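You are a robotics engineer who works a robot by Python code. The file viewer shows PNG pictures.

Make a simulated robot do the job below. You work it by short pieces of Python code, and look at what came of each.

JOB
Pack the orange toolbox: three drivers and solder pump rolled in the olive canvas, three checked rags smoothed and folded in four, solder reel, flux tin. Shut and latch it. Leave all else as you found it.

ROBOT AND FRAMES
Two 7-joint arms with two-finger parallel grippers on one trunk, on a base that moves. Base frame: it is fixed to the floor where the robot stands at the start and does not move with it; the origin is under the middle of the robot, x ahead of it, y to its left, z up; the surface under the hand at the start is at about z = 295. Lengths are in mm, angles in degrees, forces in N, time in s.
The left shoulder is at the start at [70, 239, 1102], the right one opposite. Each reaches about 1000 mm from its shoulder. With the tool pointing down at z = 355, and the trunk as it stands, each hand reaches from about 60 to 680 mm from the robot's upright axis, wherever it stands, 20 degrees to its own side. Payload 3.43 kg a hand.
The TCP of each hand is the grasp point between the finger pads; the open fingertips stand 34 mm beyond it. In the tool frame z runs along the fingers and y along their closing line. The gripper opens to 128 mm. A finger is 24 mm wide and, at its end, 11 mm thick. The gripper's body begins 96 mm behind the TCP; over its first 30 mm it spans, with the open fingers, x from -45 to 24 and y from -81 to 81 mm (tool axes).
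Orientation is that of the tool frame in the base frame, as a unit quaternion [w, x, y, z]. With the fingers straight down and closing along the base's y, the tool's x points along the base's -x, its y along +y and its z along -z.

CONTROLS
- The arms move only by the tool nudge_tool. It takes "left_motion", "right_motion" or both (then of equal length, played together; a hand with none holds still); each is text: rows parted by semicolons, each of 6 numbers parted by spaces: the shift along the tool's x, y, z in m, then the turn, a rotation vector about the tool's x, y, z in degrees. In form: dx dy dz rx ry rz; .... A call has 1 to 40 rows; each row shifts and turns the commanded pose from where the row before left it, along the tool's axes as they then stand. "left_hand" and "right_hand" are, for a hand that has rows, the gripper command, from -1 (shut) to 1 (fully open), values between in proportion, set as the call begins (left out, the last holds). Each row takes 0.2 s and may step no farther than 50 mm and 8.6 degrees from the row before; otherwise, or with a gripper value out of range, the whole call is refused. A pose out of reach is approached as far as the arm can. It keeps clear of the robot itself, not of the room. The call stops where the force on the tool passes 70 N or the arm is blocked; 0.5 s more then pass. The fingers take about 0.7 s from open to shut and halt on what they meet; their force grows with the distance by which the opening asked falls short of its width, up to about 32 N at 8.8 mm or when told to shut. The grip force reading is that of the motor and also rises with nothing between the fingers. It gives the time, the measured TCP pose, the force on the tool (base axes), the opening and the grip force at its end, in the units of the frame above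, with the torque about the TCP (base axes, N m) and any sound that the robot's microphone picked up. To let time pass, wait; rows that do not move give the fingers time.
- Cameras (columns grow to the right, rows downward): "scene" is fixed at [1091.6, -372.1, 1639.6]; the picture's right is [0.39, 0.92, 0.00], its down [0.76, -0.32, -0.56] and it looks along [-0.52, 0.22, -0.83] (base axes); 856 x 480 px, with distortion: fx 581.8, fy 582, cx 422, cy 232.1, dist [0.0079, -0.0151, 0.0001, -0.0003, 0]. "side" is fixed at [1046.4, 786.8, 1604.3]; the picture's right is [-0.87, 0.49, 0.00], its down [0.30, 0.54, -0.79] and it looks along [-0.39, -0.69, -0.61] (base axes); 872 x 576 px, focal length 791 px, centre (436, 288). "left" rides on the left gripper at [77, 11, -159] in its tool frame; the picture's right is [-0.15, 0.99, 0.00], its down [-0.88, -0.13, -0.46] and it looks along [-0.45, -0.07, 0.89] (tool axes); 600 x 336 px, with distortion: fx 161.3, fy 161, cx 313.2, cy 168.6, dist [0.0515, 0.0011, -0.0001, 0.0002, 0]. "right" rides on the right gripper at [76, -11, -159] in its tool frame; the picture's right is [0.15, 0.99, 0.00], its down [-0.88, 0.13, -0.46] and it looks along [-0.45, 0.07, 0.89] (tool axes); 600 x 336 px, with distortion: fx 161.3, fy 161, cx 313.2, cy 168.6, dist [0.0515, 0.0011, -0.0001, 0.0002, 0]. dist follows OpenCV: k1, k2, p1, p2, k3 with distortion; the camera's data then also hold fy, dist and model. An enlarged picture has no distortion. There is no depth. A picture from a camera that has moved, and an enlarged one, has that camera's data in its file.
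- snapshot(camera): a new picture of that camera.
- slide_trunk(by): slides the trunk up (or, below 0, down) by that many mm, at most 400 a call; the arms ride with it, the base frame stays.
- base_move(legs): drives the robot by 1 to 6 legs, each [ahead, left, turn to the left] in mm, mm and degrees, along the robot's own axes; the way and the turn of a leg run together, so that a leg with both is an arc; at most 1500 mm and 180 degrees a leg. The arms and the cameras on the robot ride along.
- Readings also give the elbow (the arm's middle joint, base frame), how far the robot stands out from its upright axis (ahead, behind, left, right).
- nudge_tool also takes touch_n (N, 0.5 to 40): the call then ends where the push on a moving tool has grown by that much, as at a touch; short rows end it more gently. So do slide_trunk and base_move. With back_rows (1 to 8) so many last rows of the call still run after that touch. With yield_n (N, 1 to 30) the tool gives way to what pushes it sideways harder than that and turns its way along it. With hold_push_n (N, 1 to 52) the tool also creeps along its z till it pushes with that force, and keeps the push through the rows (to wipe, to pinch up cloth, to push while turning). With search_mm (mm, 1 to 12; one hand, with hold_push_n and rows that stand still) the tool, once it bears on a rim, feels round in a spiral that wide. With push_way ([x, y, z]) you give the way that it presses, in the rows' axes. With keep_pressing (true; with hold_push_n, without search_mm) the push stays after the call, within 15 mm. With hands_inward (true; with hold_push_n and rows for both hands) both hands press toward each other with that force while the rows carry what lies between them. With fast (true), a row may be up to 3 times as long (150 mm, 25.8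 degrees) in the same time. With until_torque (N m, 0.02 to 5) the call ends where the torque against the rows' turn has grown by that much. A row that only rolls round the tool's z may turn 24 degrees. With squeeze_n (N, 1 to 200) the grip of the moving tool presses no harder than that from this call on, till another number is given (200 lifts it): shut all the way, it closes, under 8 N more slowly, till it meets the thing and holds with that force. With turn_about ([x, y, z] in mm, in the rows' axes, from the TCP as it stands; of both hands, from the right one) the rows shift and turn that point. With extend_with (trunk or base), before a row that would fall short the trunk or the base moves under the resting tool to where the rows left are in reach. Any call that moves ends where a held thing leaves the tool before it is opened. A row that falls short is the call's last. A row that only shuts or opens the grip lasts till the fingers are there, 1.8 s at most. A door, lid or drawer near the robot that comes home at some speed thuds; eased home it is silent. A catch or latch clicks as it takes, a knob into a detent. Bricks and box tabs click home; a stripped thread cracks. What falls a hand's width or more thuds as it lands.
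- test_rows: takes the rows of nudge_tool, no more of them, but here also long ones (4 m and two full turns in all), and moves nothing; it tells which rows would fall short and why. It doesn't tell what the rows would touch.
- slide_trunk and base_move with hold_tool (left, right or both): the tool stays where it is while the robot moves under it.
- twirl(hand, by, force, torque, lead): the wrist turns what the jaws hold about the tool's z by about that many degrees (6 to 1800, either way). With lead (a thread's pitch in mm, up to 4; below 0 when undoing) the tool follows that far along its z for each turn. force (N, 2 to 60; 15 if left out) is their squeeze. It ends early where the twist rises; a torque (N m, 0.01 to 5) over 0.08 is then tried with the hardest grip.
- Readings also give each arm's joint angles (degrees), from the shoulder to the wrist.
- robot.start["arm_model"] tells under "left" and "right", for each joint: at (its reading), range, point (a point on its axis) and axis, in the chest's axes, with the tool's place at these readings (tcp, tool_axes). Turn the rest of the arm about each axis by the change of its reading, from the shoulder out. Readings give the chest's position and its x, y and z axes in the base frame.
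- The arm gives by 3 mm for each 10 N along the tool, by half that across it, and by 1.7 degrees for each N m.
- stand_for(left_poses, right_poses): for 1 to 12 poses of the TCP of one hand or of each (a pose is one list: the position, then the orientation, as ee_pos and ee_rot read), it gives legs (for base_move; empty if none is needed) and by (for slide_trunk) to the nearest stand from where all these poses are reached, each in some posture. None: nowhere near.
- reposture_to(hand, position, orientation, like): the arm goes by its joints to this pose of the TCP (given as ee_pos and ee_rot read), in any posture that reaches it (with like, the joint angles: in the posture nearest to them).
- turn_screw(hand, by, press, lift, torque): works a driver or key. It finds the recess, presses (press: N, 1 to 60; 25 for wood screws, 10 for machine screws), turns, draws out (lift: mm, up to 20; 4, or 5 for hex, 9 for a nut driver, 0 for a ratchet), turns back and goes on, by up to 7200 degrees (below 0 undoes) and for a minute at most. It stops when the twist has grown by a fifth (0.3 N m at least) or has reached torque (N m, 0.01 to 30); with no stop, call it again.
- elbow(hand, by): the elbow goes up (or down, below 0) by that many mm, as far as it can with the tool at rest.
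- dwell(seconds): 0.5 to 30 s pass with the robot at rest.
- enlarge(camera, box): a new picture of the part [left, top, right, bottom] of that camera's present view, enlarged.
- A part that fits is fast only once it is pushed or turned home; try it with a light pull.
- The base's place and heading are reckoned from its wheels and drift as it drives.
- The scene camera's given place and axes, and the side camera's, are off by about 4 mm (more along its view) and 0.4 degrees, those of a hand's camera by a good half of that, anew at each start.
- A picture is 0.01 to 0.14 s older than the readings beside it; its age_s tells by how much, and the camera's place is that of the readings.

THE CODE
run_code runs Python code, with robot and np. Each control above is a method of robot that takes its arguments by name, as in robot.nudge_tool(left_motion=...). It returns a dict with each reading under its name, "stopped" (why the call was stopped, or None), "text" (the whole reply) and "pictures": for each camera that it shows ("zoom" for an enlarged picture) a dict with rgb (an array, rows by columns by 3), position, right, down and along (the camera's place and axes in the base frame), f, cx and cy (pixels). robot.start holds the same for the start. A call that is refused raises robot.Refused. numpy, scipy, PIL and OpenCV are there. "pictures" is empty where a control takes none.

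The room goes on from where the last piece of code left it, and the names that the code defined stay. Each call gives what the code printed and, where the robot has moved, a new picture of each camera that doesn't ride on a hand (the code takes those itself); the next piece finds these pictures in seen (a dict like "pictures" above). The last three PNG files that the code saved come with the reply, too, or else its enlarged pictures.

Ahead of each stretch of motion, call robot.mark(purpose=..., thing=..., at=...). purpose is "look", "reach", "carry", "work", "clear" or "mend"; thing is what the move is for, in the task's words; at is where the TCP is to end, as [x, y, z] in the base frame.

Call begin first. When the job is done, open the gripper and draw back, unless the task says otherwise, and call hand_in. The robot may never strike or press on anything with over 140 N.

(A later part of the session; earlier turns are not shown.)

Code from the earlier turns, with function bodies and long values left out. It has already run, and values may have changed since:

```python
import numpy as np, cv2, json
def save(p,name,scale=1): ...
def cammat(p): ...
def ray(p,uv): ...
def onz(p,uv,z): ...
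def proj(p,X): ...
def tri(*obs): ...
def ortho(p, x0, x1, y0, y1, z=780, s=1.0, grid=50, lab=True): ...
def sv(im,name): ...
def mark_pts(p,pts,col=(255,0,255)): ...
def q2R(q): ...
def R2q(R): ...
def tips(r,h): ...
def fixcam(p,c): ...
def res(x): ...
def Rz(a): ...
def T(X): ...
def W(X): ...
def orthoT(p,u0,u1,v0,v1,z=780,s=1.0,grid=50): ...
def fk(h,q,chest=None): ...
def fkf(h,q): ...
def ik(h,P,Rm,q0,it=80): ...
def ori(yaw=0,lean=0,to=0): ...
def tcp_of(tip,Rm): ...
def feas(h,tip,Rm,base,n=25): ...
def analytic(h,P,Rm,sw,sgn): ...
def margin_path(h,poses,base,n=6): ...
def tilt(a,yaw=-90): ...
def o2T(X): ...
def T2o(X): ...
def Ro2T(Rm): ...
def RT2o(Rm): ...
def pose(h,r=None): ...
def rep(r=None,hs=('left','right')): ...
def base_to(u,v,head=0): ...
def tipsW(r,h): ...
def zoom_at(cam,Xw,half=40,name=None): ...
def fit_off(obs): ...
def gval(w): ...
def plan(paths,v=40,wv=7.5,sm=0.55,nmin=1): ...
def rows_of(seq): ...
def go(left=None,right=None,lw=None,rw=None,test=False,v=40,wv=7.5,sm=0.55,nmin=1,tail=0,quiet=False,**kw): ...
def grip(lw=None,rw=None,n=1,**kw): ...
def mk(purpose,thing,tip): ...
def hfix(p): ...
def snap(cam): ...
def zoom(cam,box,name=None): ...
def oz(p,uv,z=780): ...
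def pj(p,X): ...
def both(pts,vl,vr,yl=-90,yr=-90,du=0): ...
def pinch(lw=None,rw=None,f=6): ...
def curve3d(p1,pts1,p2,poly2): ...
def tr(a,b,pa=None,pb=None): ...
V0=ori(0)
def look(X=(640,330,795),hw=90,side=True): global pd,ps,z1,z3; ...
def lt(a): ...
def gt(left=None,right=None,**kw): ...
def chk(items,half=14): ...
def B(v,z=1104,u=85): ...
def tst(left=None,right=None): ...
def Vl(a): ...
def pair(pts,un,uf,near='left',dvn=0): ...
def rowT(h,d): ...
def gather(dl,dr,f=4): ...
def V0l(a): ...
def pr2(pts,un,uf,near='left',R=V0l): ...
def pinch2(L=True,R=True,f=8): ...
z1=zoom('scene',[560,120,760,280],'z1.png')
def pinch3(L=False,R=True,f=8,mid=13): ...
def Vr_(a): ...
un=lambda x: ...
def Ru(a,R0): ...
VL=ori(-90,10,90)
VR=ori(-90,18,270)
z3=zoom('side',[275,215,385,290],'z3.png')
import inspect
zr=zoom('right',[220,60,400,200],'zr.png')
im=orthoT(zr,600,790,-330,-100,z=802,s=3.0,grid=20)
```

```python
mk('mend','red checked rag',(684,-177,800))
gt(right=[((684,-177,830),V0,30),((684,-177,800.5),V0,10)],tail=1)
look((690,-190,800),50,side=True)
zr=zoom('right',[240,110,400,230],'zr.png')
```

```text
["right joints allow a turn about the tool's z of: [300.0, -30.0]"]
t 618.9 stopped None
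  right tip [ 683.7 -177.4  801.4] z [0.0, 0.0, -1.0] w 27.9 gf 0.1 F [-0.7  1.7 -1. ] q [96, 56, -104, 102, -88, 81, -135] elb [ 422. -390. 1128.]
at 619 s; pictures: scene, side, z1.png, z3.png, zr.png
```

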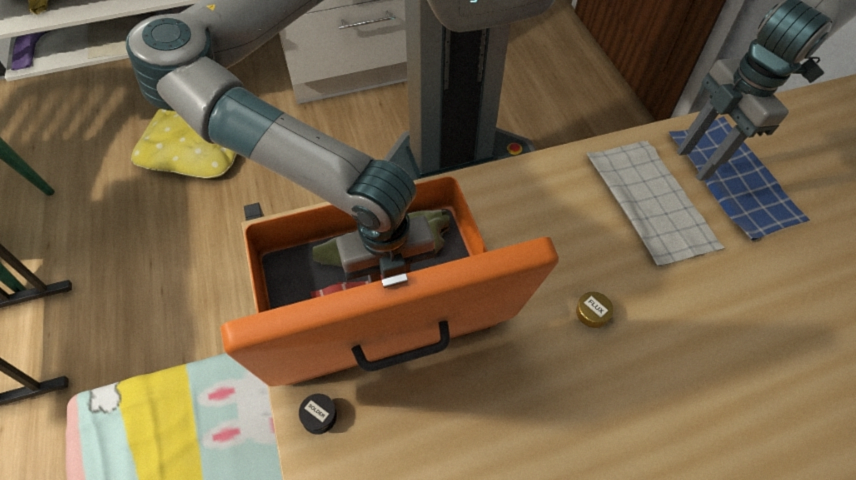

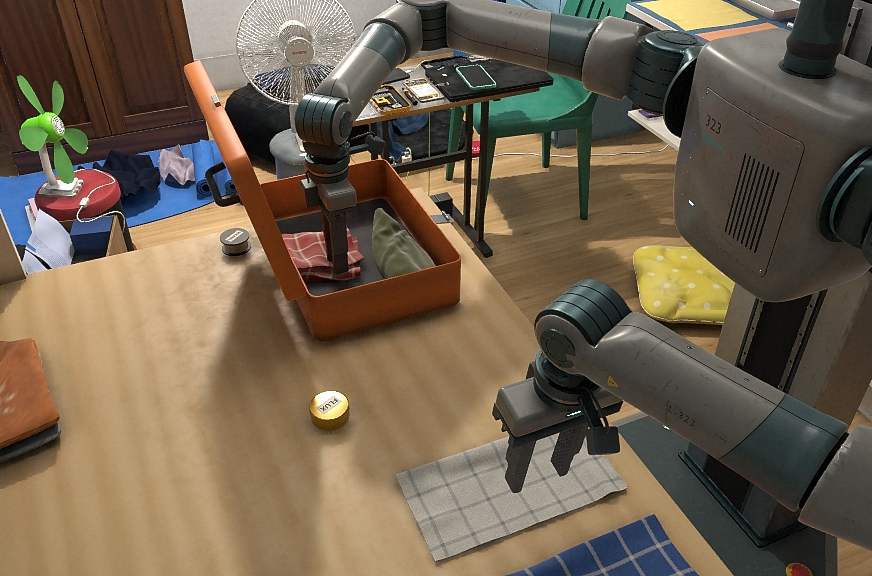

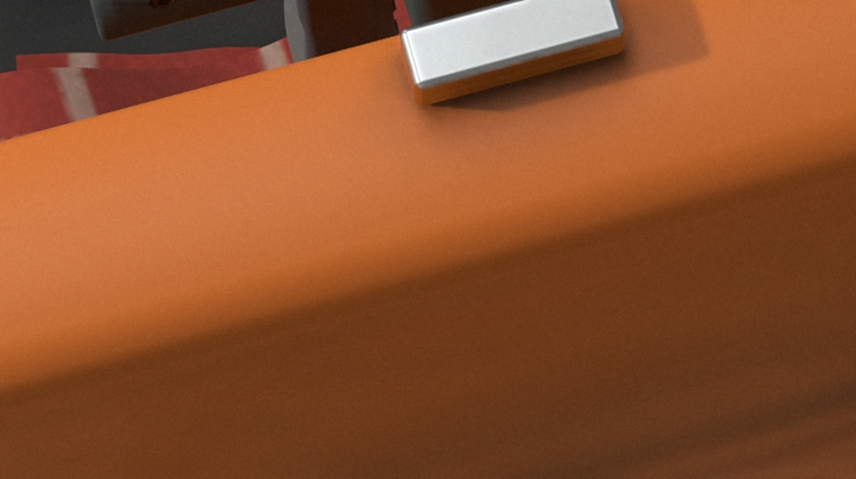

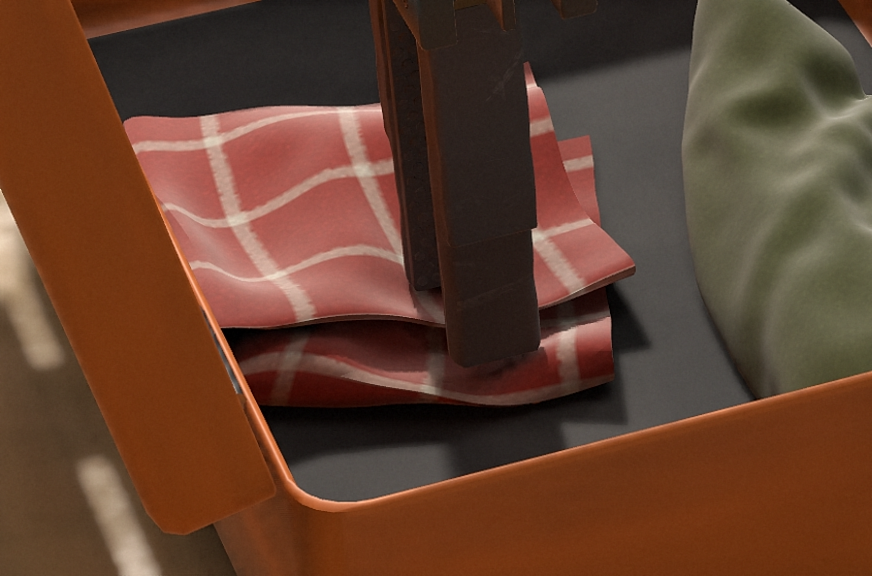

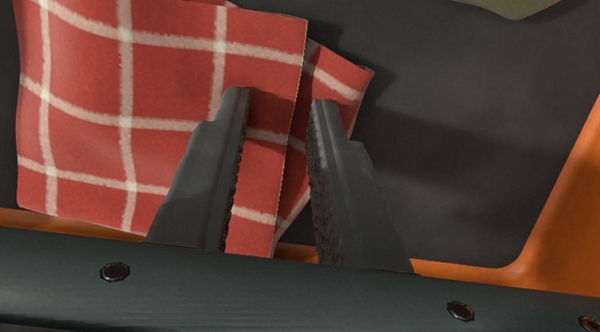

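```python
print('corner top',tr((634,268),(308,21),z3,zr))
print('stripe1 end',tr((577,290),(303,63),z3,zr))
print('stripe2 end',tr((436,322),(288,141),z3,zr))
print('stripe3 end',tr((304,320),(275,220),z3,zr))
print('bottom corner',tr((613,380),(374,70),z3,zr))
print('bottom stripe1',tr((570,390),(362,98),z3,zr))
for X in [(672,-152.5,801.4),(696,-152.5,801.4),(672,-163.5,801.4),(696,-163.5,801.4),(672,-191.4,801.4),(696,-191.4,801.4)]:
    print(X,np.round(pj(z3,X)),np.round(pj(zr,X)))
```

```text
corner top (array([ 638.2, -172.9,  804.2]), array([0.2, 0.2]))
stripe1 end (array([ 655.8, -171.6,  802.7]), array([0.6, 0.6]))
stripe2 end (array([ 694.9, -172.7,  802. ]), array([0.6, 0.6]))
stripe3 end (array([ 731.7, -173. ,  813.6]), array([0.1, 0.1]))
bottom corner (array([ 656.6, -138.6,  794.6]), array([0.1, 0.1]))
bottom stripe1 (array([ 669.6, -140.4,  794. ]), array([1.2, 1.2]))
(672, -152.5, 801.4) [[541. 345.]] [[339. 102.]]
(696, -152.5, 801.4) [[457. 366.]] [[328. 149.]]
(672, -163.5, 801.4) [[529. 323.]] [[315.  99.]]
(696, -163.5, 801.4) [[445. 344.]] [[306. 146.]]
(672, -191.4, 801.4) [[497. 268.]] [[254.  90.]]
(696, -191.4, 801.4) [[414. 289.]] [[248. 138.]]
at 619 s; pictures: none, as the robot has not moved
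```

```python
Rq=ori(0,14,90)
gt(right=[((690,-177.5,805),ori(0,7,90),8),((697,-178,803),Rq,8)],tail=1)
look((690,-190,800),50,side=True)
zr=zoom('right',[240,110,400,230],'zr.png')
```

```text
["right joints allow a turn about the tool's z of: [300.0, -40.0]"]
t 619.9 stopped None
  right tip [ 697.7 -177.5  803.3] z [0.0, -0.24, -0.97] w 27.9 gf 0.1 F [-1.   1.1  0. ] q [98, 49, -108, 101, -96, 88, -127] elb [ 463. -352. 1139.]
at 620 s; pictures: scene, side, z1.png, z3.png, zr.png
```

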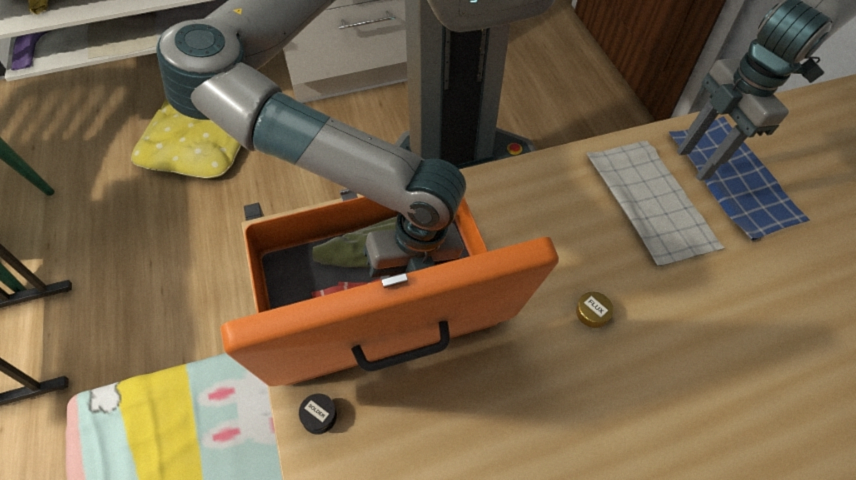

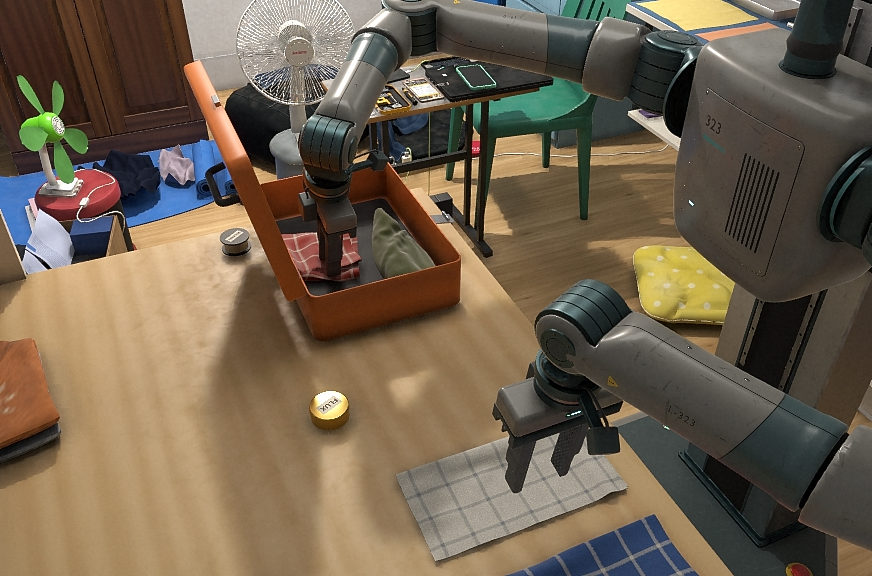

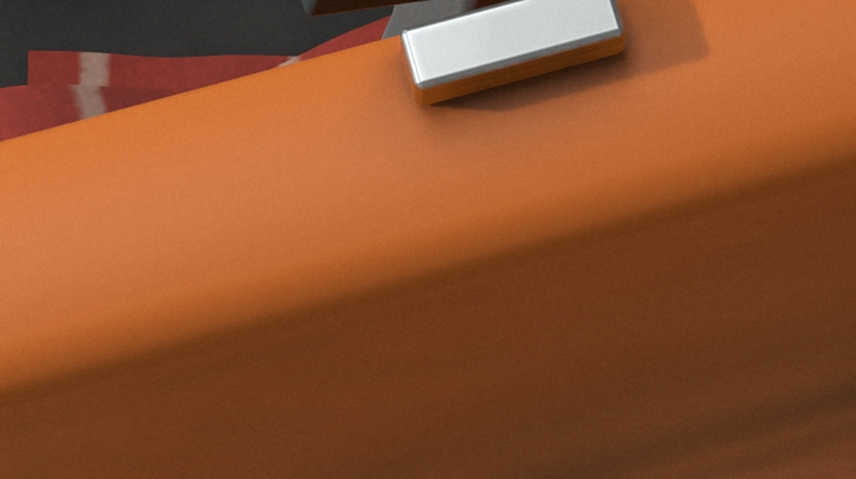

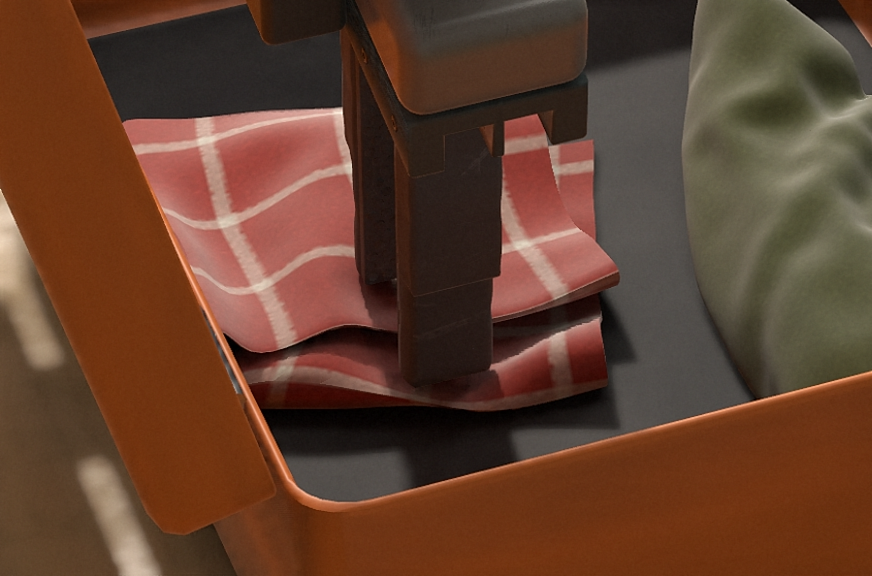

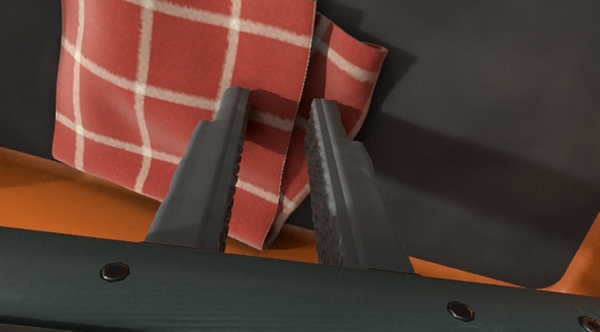

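```python
grip(rw=0,n=2)
look((690,-190,800),50,side=True)
zr=zoom('right',[240,110,400,230],'zr.png')
```

```text
["right joints allow a turn about the tool's z of: [300.0, -40.0]"]
t 621.5 stopped None
  right tip [ 697.6 -177.5  803.3] z [-0.0, -0.24, -0.97] w 1.9 gf 31.8 F [-1.1  0.8  0.1] q [98, 48, -108, 101, -96, 88, -127] elb [ 464. -351. 1139.]
at 622 s; pictures: scene, side, z1.png, z3.png, zr.png
```

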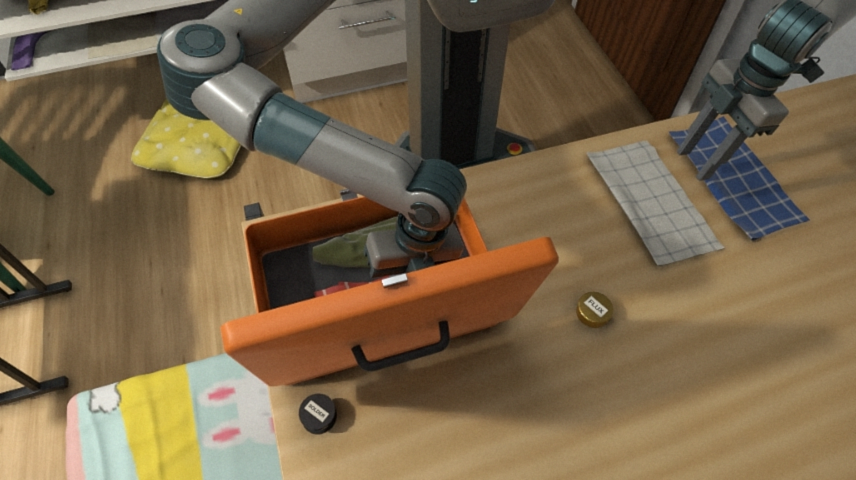

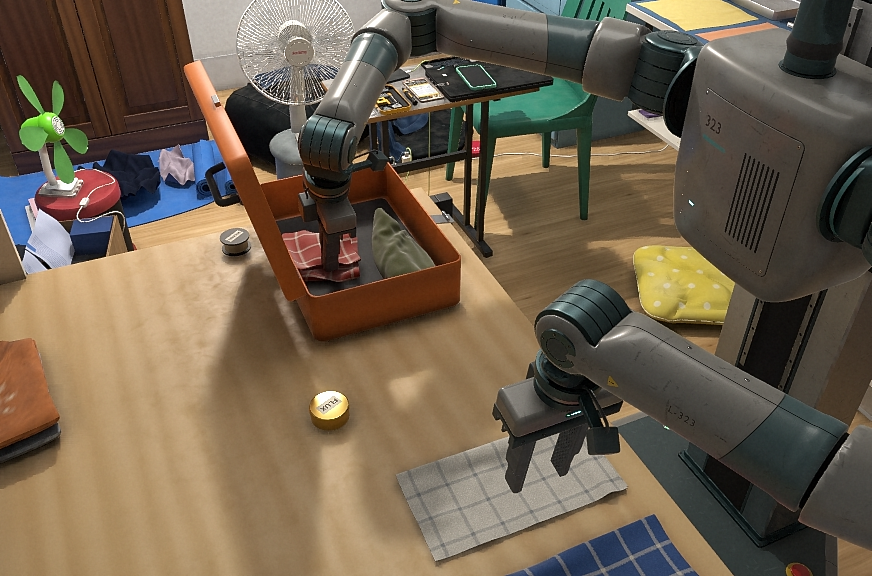

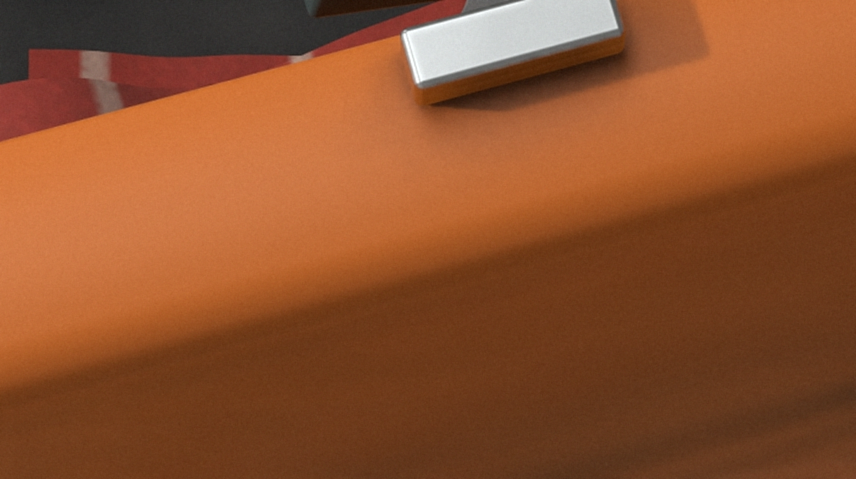

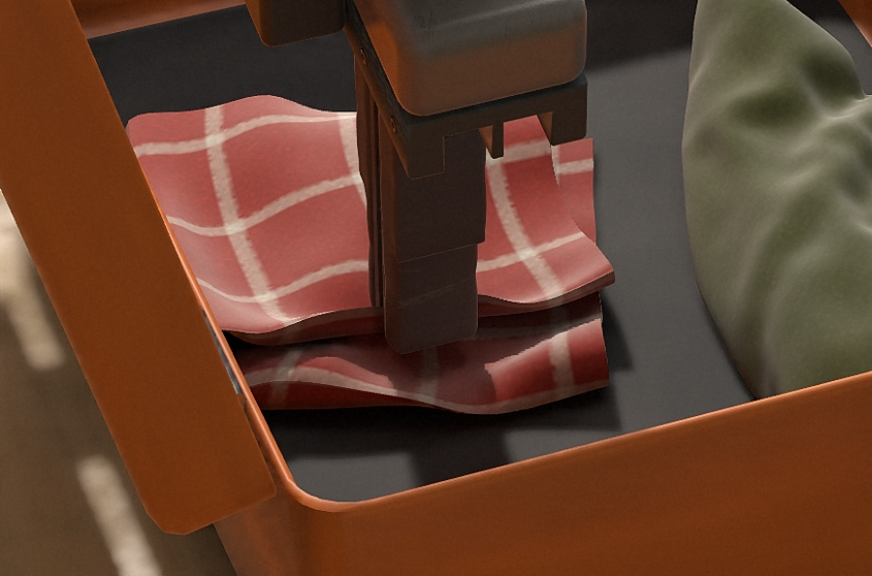

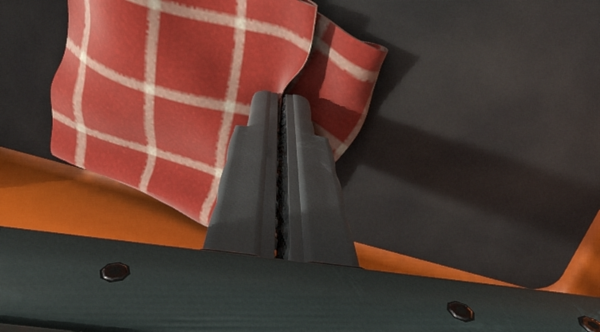

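```python
gt(right=[((698,-170,815),ori(-4,16,90),8),((703,-150,812),ori(-13,18,90),8)],tail=1)
look((690,-190,800),60,side=True)
zr=zoom('right',[220,100,400,230],'zr.png')
```

```text
["right joints allow a turn about the tool's z of: [280.0, -60.0]"]
t 623.3 stopped None
  right tip [ 702.6 -150.3  811.2] z [-0.0, -0.31, -0.95] w 1.9 gf 32.4 F [0.2 1.1 0. ] q [98, 43, -108, 101, -96, 92, -110] elb [ 490. -322. 1144.]
at 623 s; pictures: scene, side, z1.png, z3.png, zr.png
```

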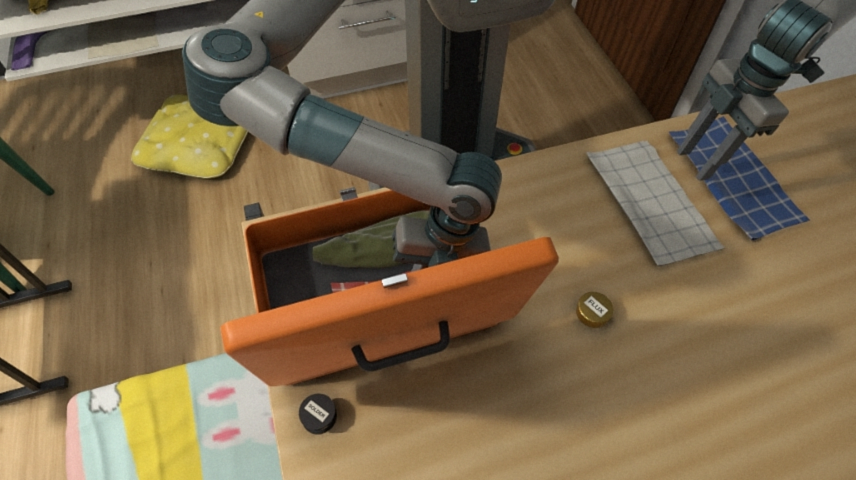

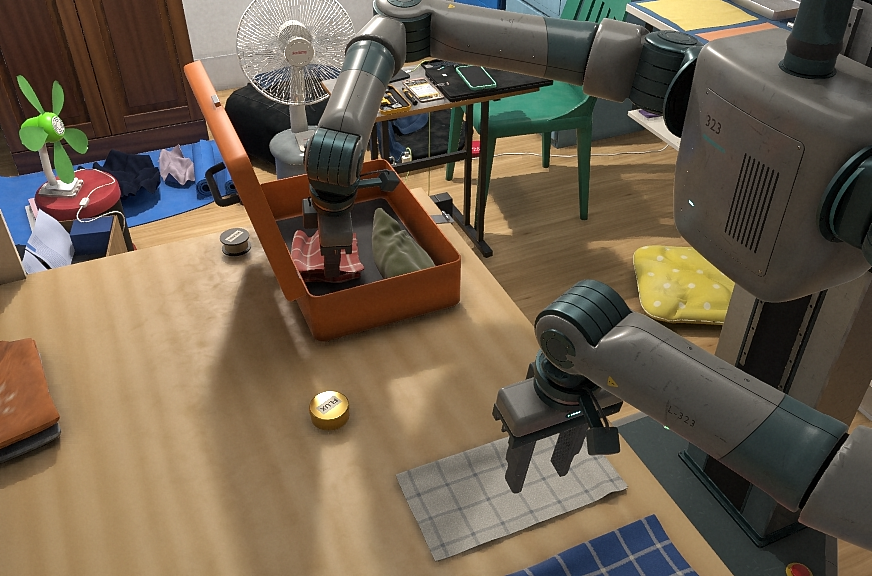

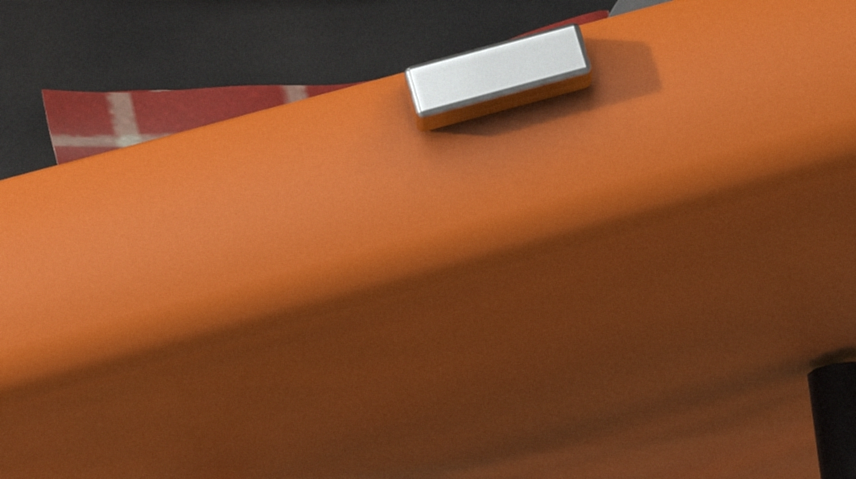

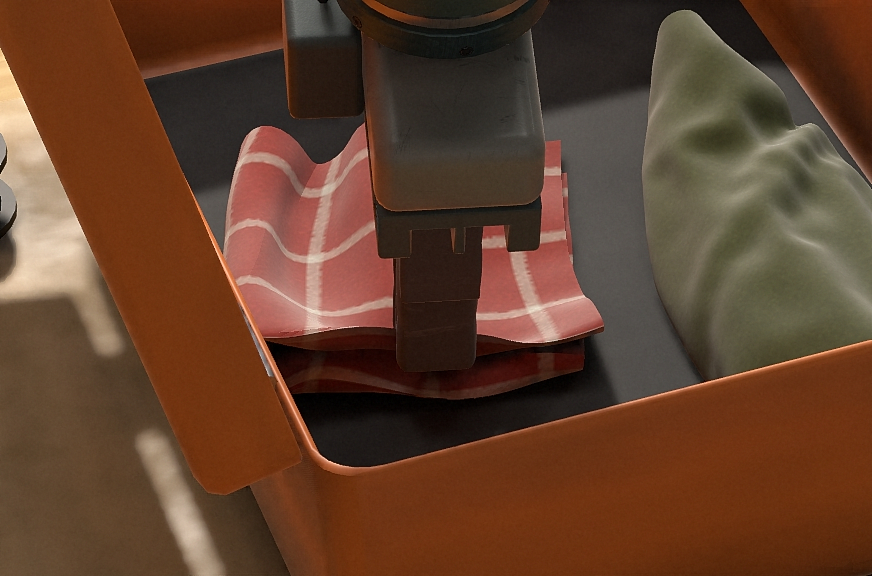

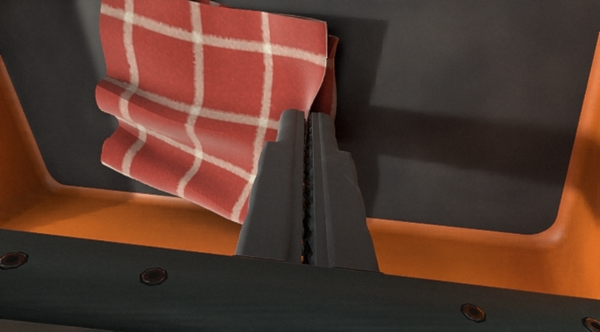

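```python
zr=zoom('right',[230,80,380,210],'zr.png')
im=orthoT(zr,600,790,-330,-100,z=800,s=3.0,grid=20); sv(im,'o2.png')
im=orthoT(z3,600,790,-330,-100,z=800,s=3.0,grid=20); sv(im,'o1.png')
```

```text
at 623 s; pictures: zr.png, o2.png, o1.png
```

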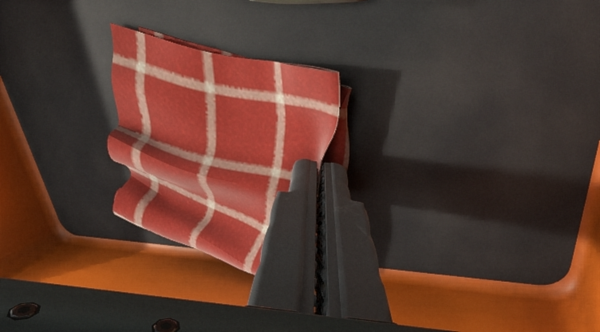

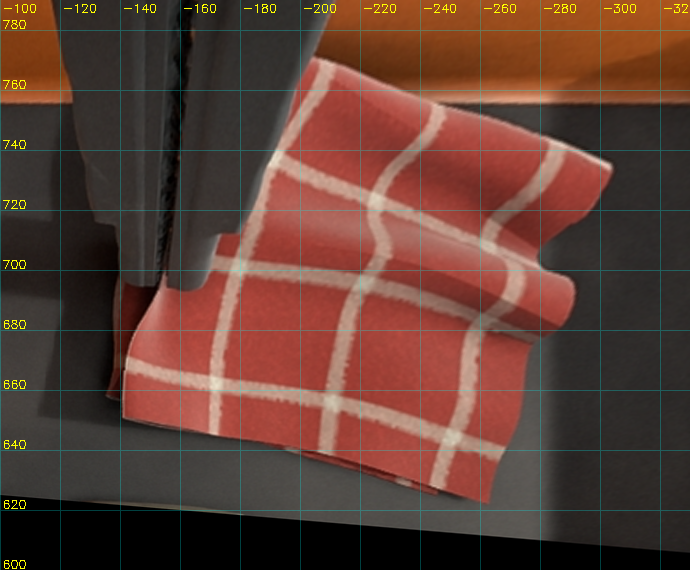

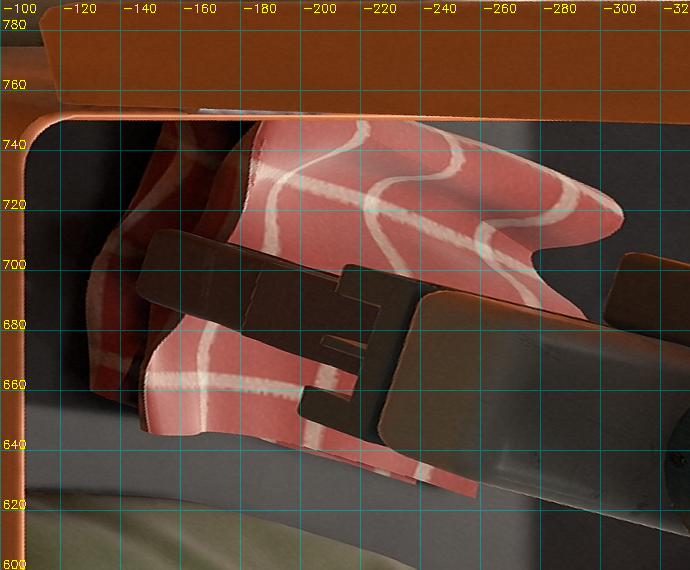

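```python
gt(right=[((700,-154,830),ori(-22,22,90),8),((698,-155,812),ori(-22,20,90),8)],tail=1)
look((690,-190,800),60,side=True)
zr=zoom('right',[220,80,380,220],'zr.png')
im=orthoT(zr,600,790,-330,-100,z=800,s=3.0,grid=20); sv(im,'o2.png')
```

```text
["right joints allow a turn about the tool's z of: [270.0, -70.0]"]
t 625.4 stopped None
  right tip [ 698.3 -155.2  812. ] z [-0.0, -0.34, -0.94] w 1.9 gf 31.8 F [ 0.3  0.9 -0.3] q [99, 43, -109, 102, -97, 93, -100] elb [ 490. -321. 1147.]
at 625 s; pictures: scene, side, z3.png, zr.png, o2.png
```

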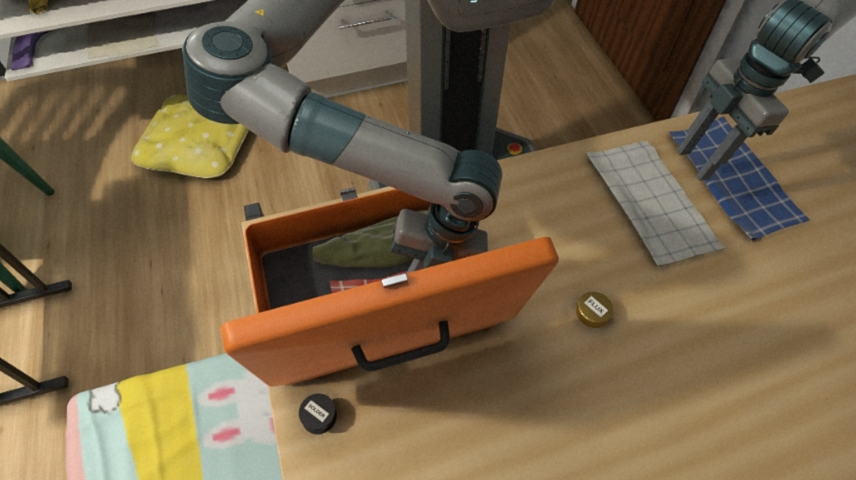

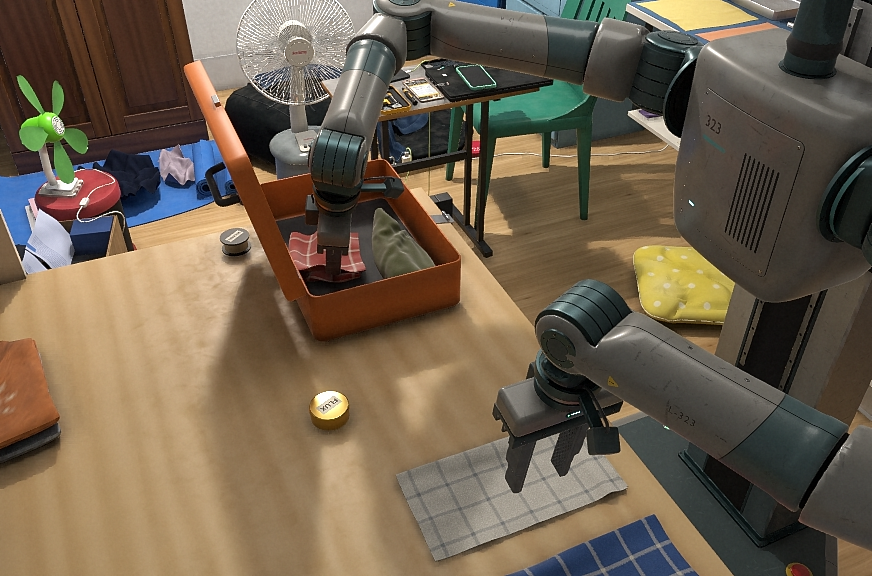

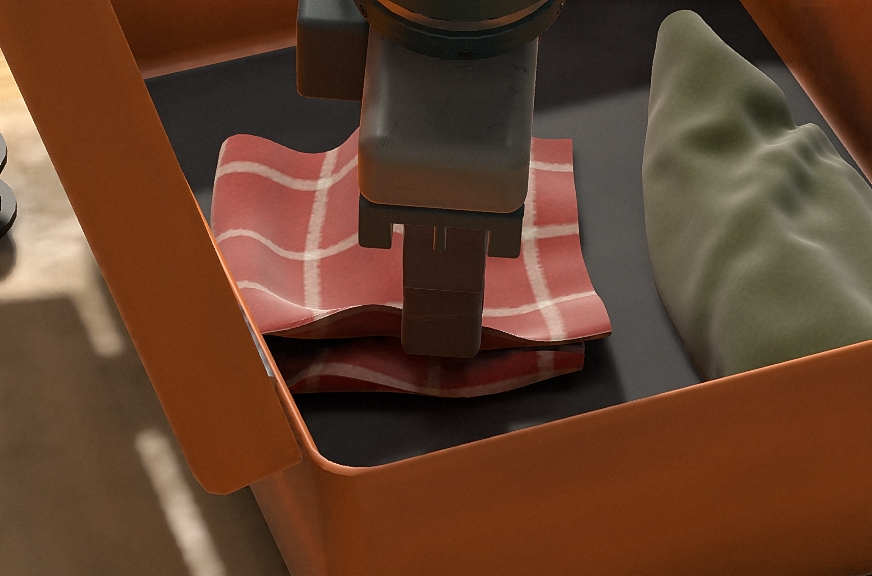

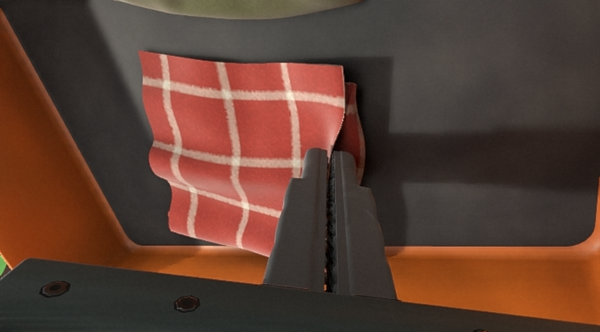

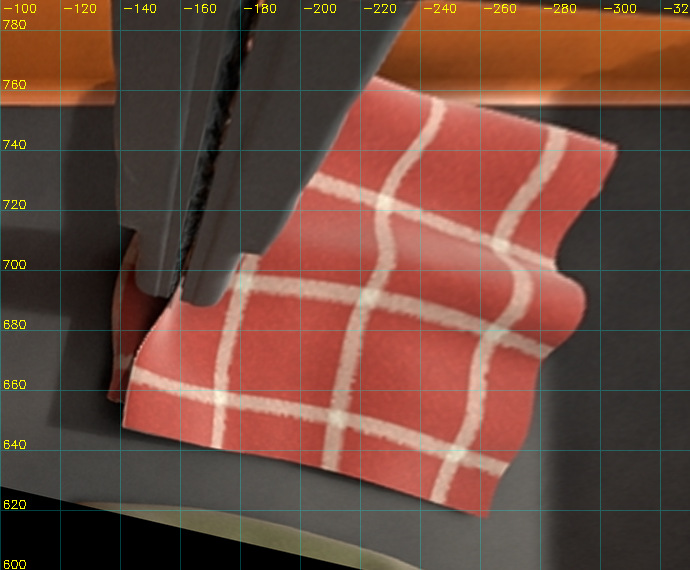

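```python
Rq=ori(-22,20,90)
mk('clear','red checked rag',(680,-140,900))
grip(rw=16,n=1)
gt(right=[((698,-146,840),Rq,15),((680,-135,905),ori(-40,10,90),35)])
look((690,-190,800),70,side=True)
zr=zoom('right',[200,40,400,200],'zr.png')
im=orthoT(zr,600,790,-330,-100,z=800,s=3.0,grid=20); sv(im,'o2.png')
```

```text
["right joints allow a turn about the tool's z of: [270.0, -70.0]"]
t 625.9 stopped None
  right tip [ 698.4 -155.   812. ] z [-0.0, -0.34, -0.94] w 16.0 gf 0.0 F [-0.2  0.5  0. ] q [99, 43, -109, 102, -97, 93, -100] elb [ 490. -320. 1147.]
["right joints allow a turn about the tool's z of: [260.0, -80.0]"]
t 627.8 stopped None
  right tip [ 679.5 -135.4  905.1] z [0.0, -0.18, -0.98] w 16.0 gf 0.2 F [ 0.3  1.2 -0.8] q [105, 48, -101, 105, -86, 96, -84] elb [ 458. -349. 1181.]
at 628 s; pictures: scene, side, z3.png, zr.png, o2.png
```

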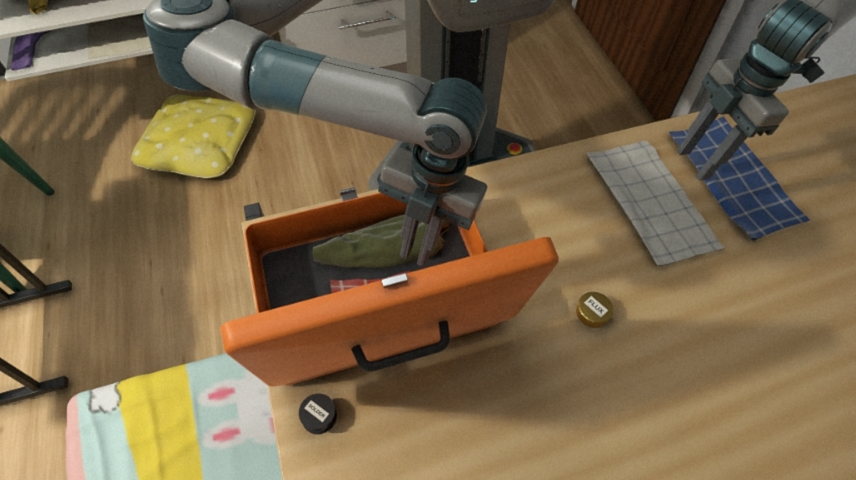

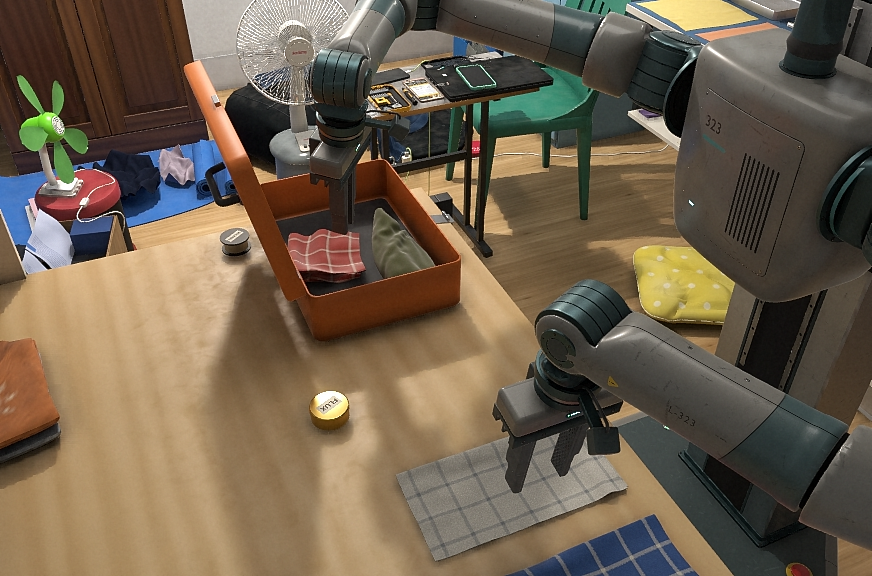

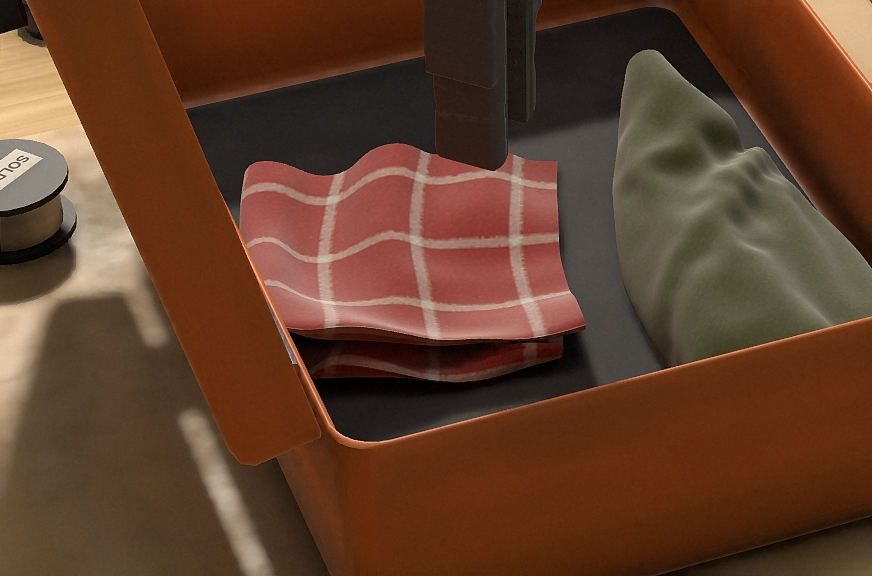

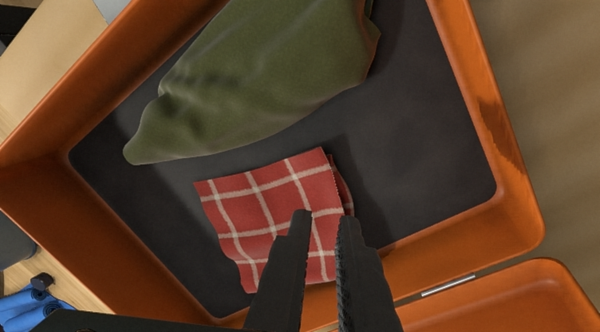

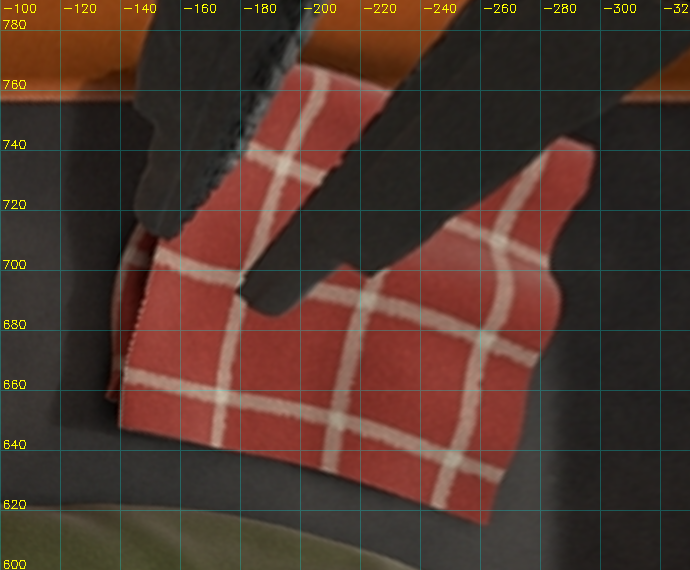

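```python
import cv2
from PIL import Image
def overlay_hand(p,h,hw=63,name='ov.png'):
    tip,R=pose(h)
    im=np.ascontiguousarray(p['rgb'].copy())
    def P(x,y,z): return tuple(np.round(pj(p,tip+R@np.array([x,y,z-34]))[0]).astype(int))
    for z,col in [(-96,(255,0,0)),(-126,(0,255,0)),(-166,(0,0,255))]:
        pts=[P(-45,-hw,z),P(24,-hw,z),P(24,hw,z),P(-45,hw,z)]
        for i in range(4): cv2.line(im,pts[i],pts[(i+1)%4],col,1)
    Image.fromarray(im).save(name)
print(pose('left'))
look((618,400,980),110,side=True)
overlay_hand(z1,'left',63,'ov1.png'); overlay_hand(z3,'left',63,'ov3.png')
```

```text
(array([618.2, 390.8, 859.4]), array([[-0. ,  1. ,  0. ],
       [ 1. ,  0. , -0.2],
       [-0.2,  0. , -1. ]]))
at 628 s; pictures: z3.png, ov1.png, ov3.png
```

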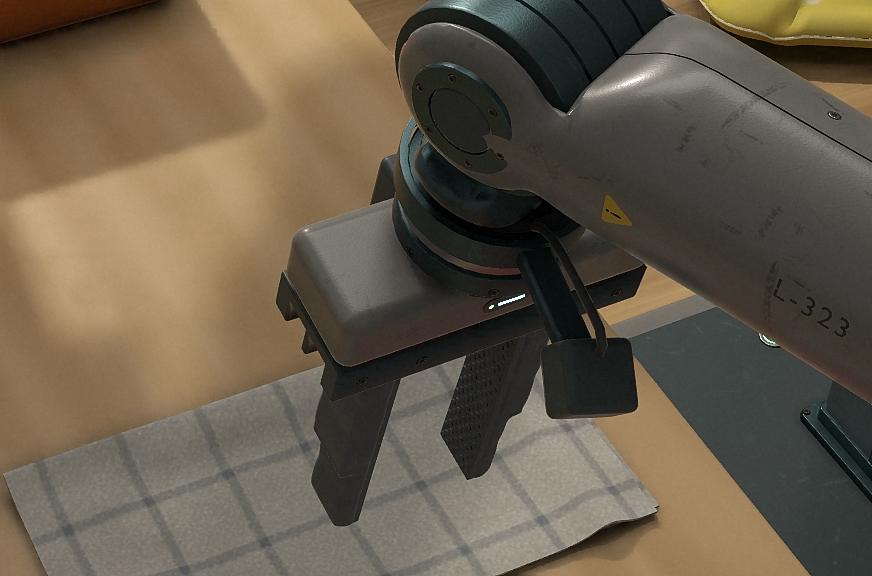

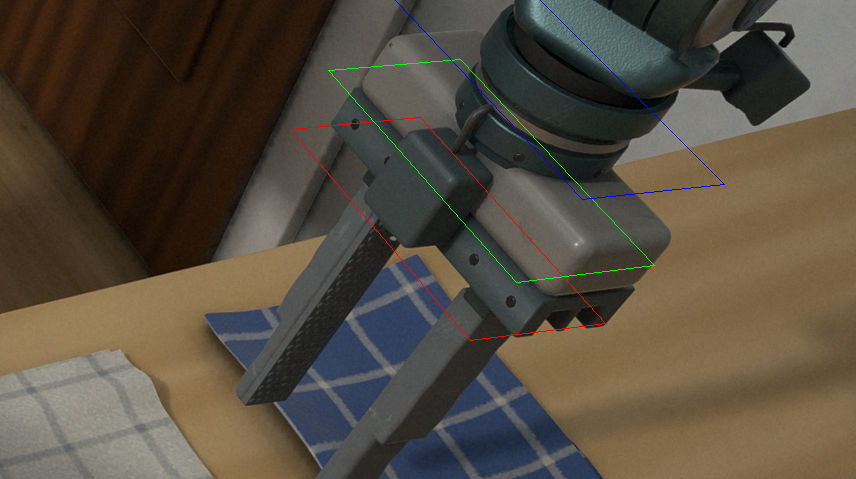

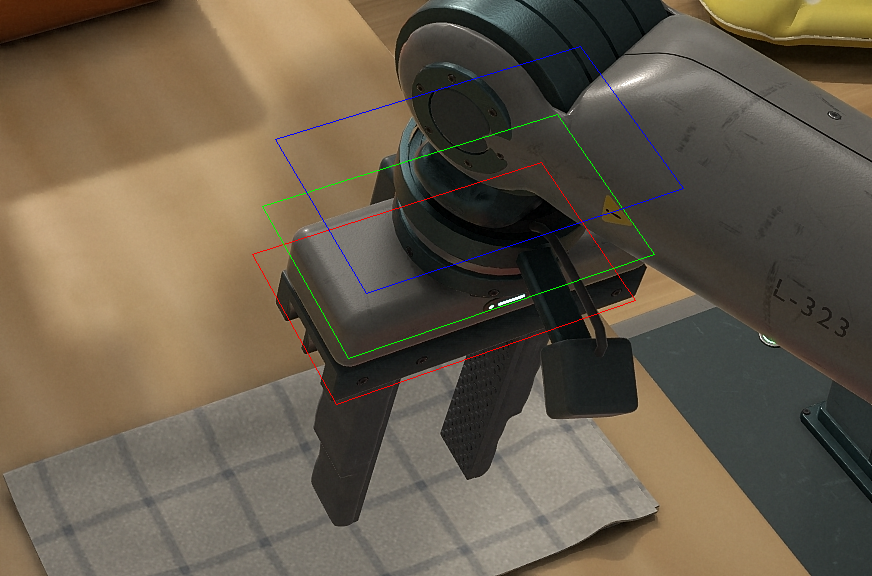

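```python
look((615,420,782),200,side=True)
im=orthoT(z1,450,790,240,620,z=782,s=2.2,grid=20); sv(im,'o1.png')
im=orthoT(z3,450,790,240,620,z=782,s=2.2,grid=20); sv(im,'o2.png')
pl=snap('left'); save(pl,'pl.png',1.5)
```

```text
at 628 s; pictures: o1.png, o2.png, pl.png
```

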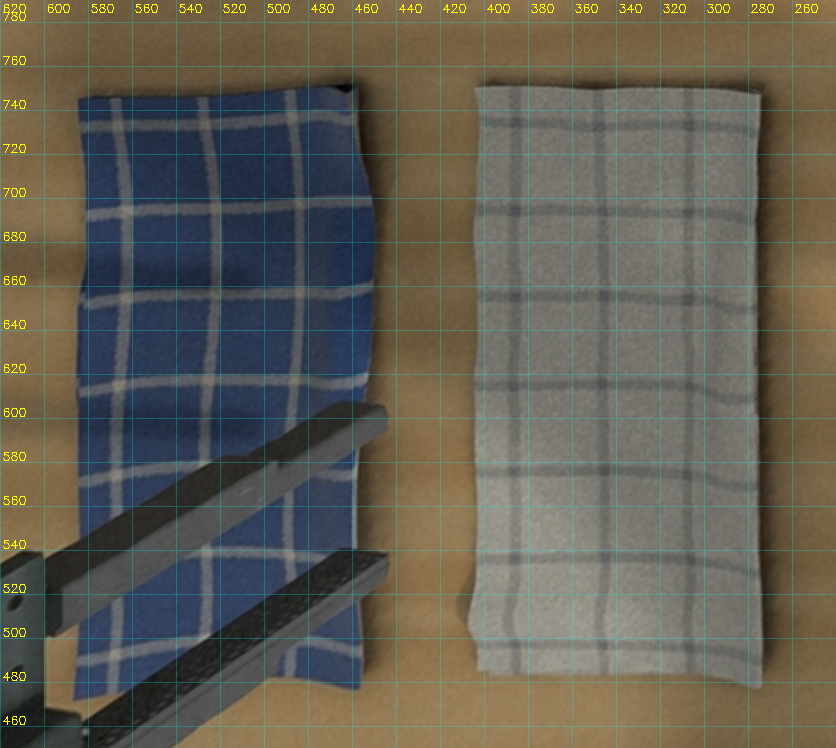

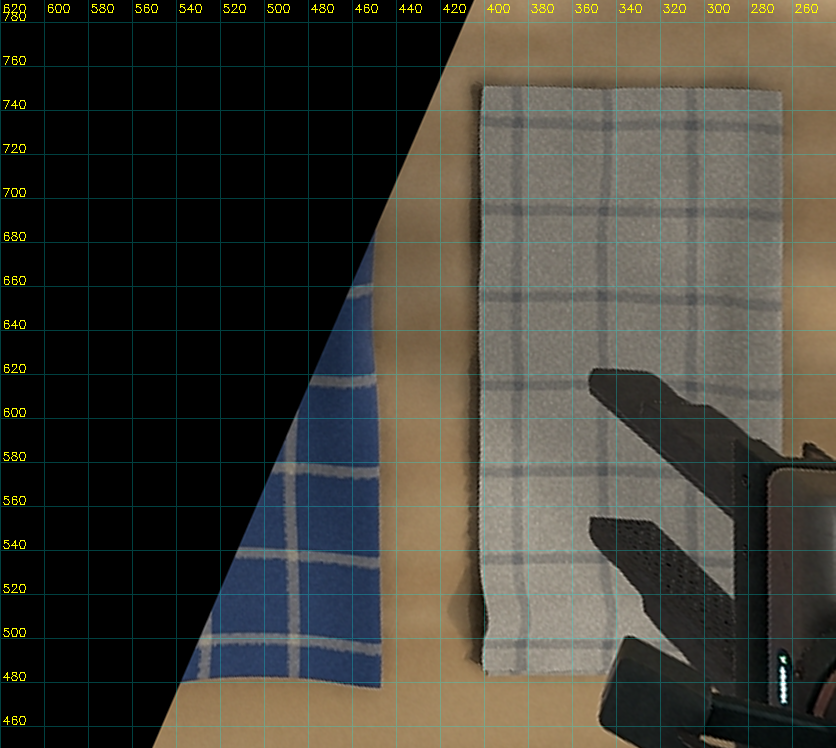

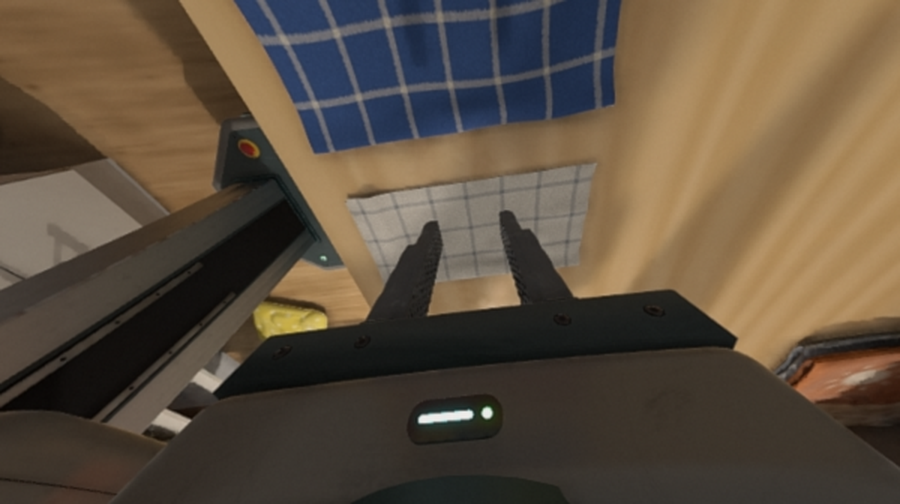

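```python
mk('reach','white checked rag',(617.5,293,786))
Rm=ori(-65,4,270)
gt(right=[((650,-10,905),Rm,45),((620,220,855),VR,45),((617.5,293,812),VR,35),((617.5,293,788.5),VR,12)],
   left=[((618,391,857),VL,45),((618,388,838),VL,45),((617.5,381,810),VL,35),((617.5,381,786.5),VL,12)],lw=48,rw=48)
look((617,337,790),110,side=True)
```

```text
["left joints allow a turn about the tool's z of: [150.0, -190.0]", "right joints allow a turn about the tool's z of: [170.0, -170.0]"]
t 632.0 stopped None
  left tip [617.8 379.4 786.3] z [0.0, -0.17, -0.99] w 49.8 gf 0.0 F [1.1 0.4 0.1] q [85, 48, -91, 117, 88, -78, -22] elb [ 460.  726. 1076.]
  right tip [618.3 293.8 790.4] z [-0.0, 0.31, -0.95] w 47.9 gf 0.1 F [-1.   1.6 -0.4] q [91, 14, -100, 104, -92, 62, 0] elb [ 580. -124. 1105.]
at 632 s; pictures: scene, side, z1.png, z3.png
```

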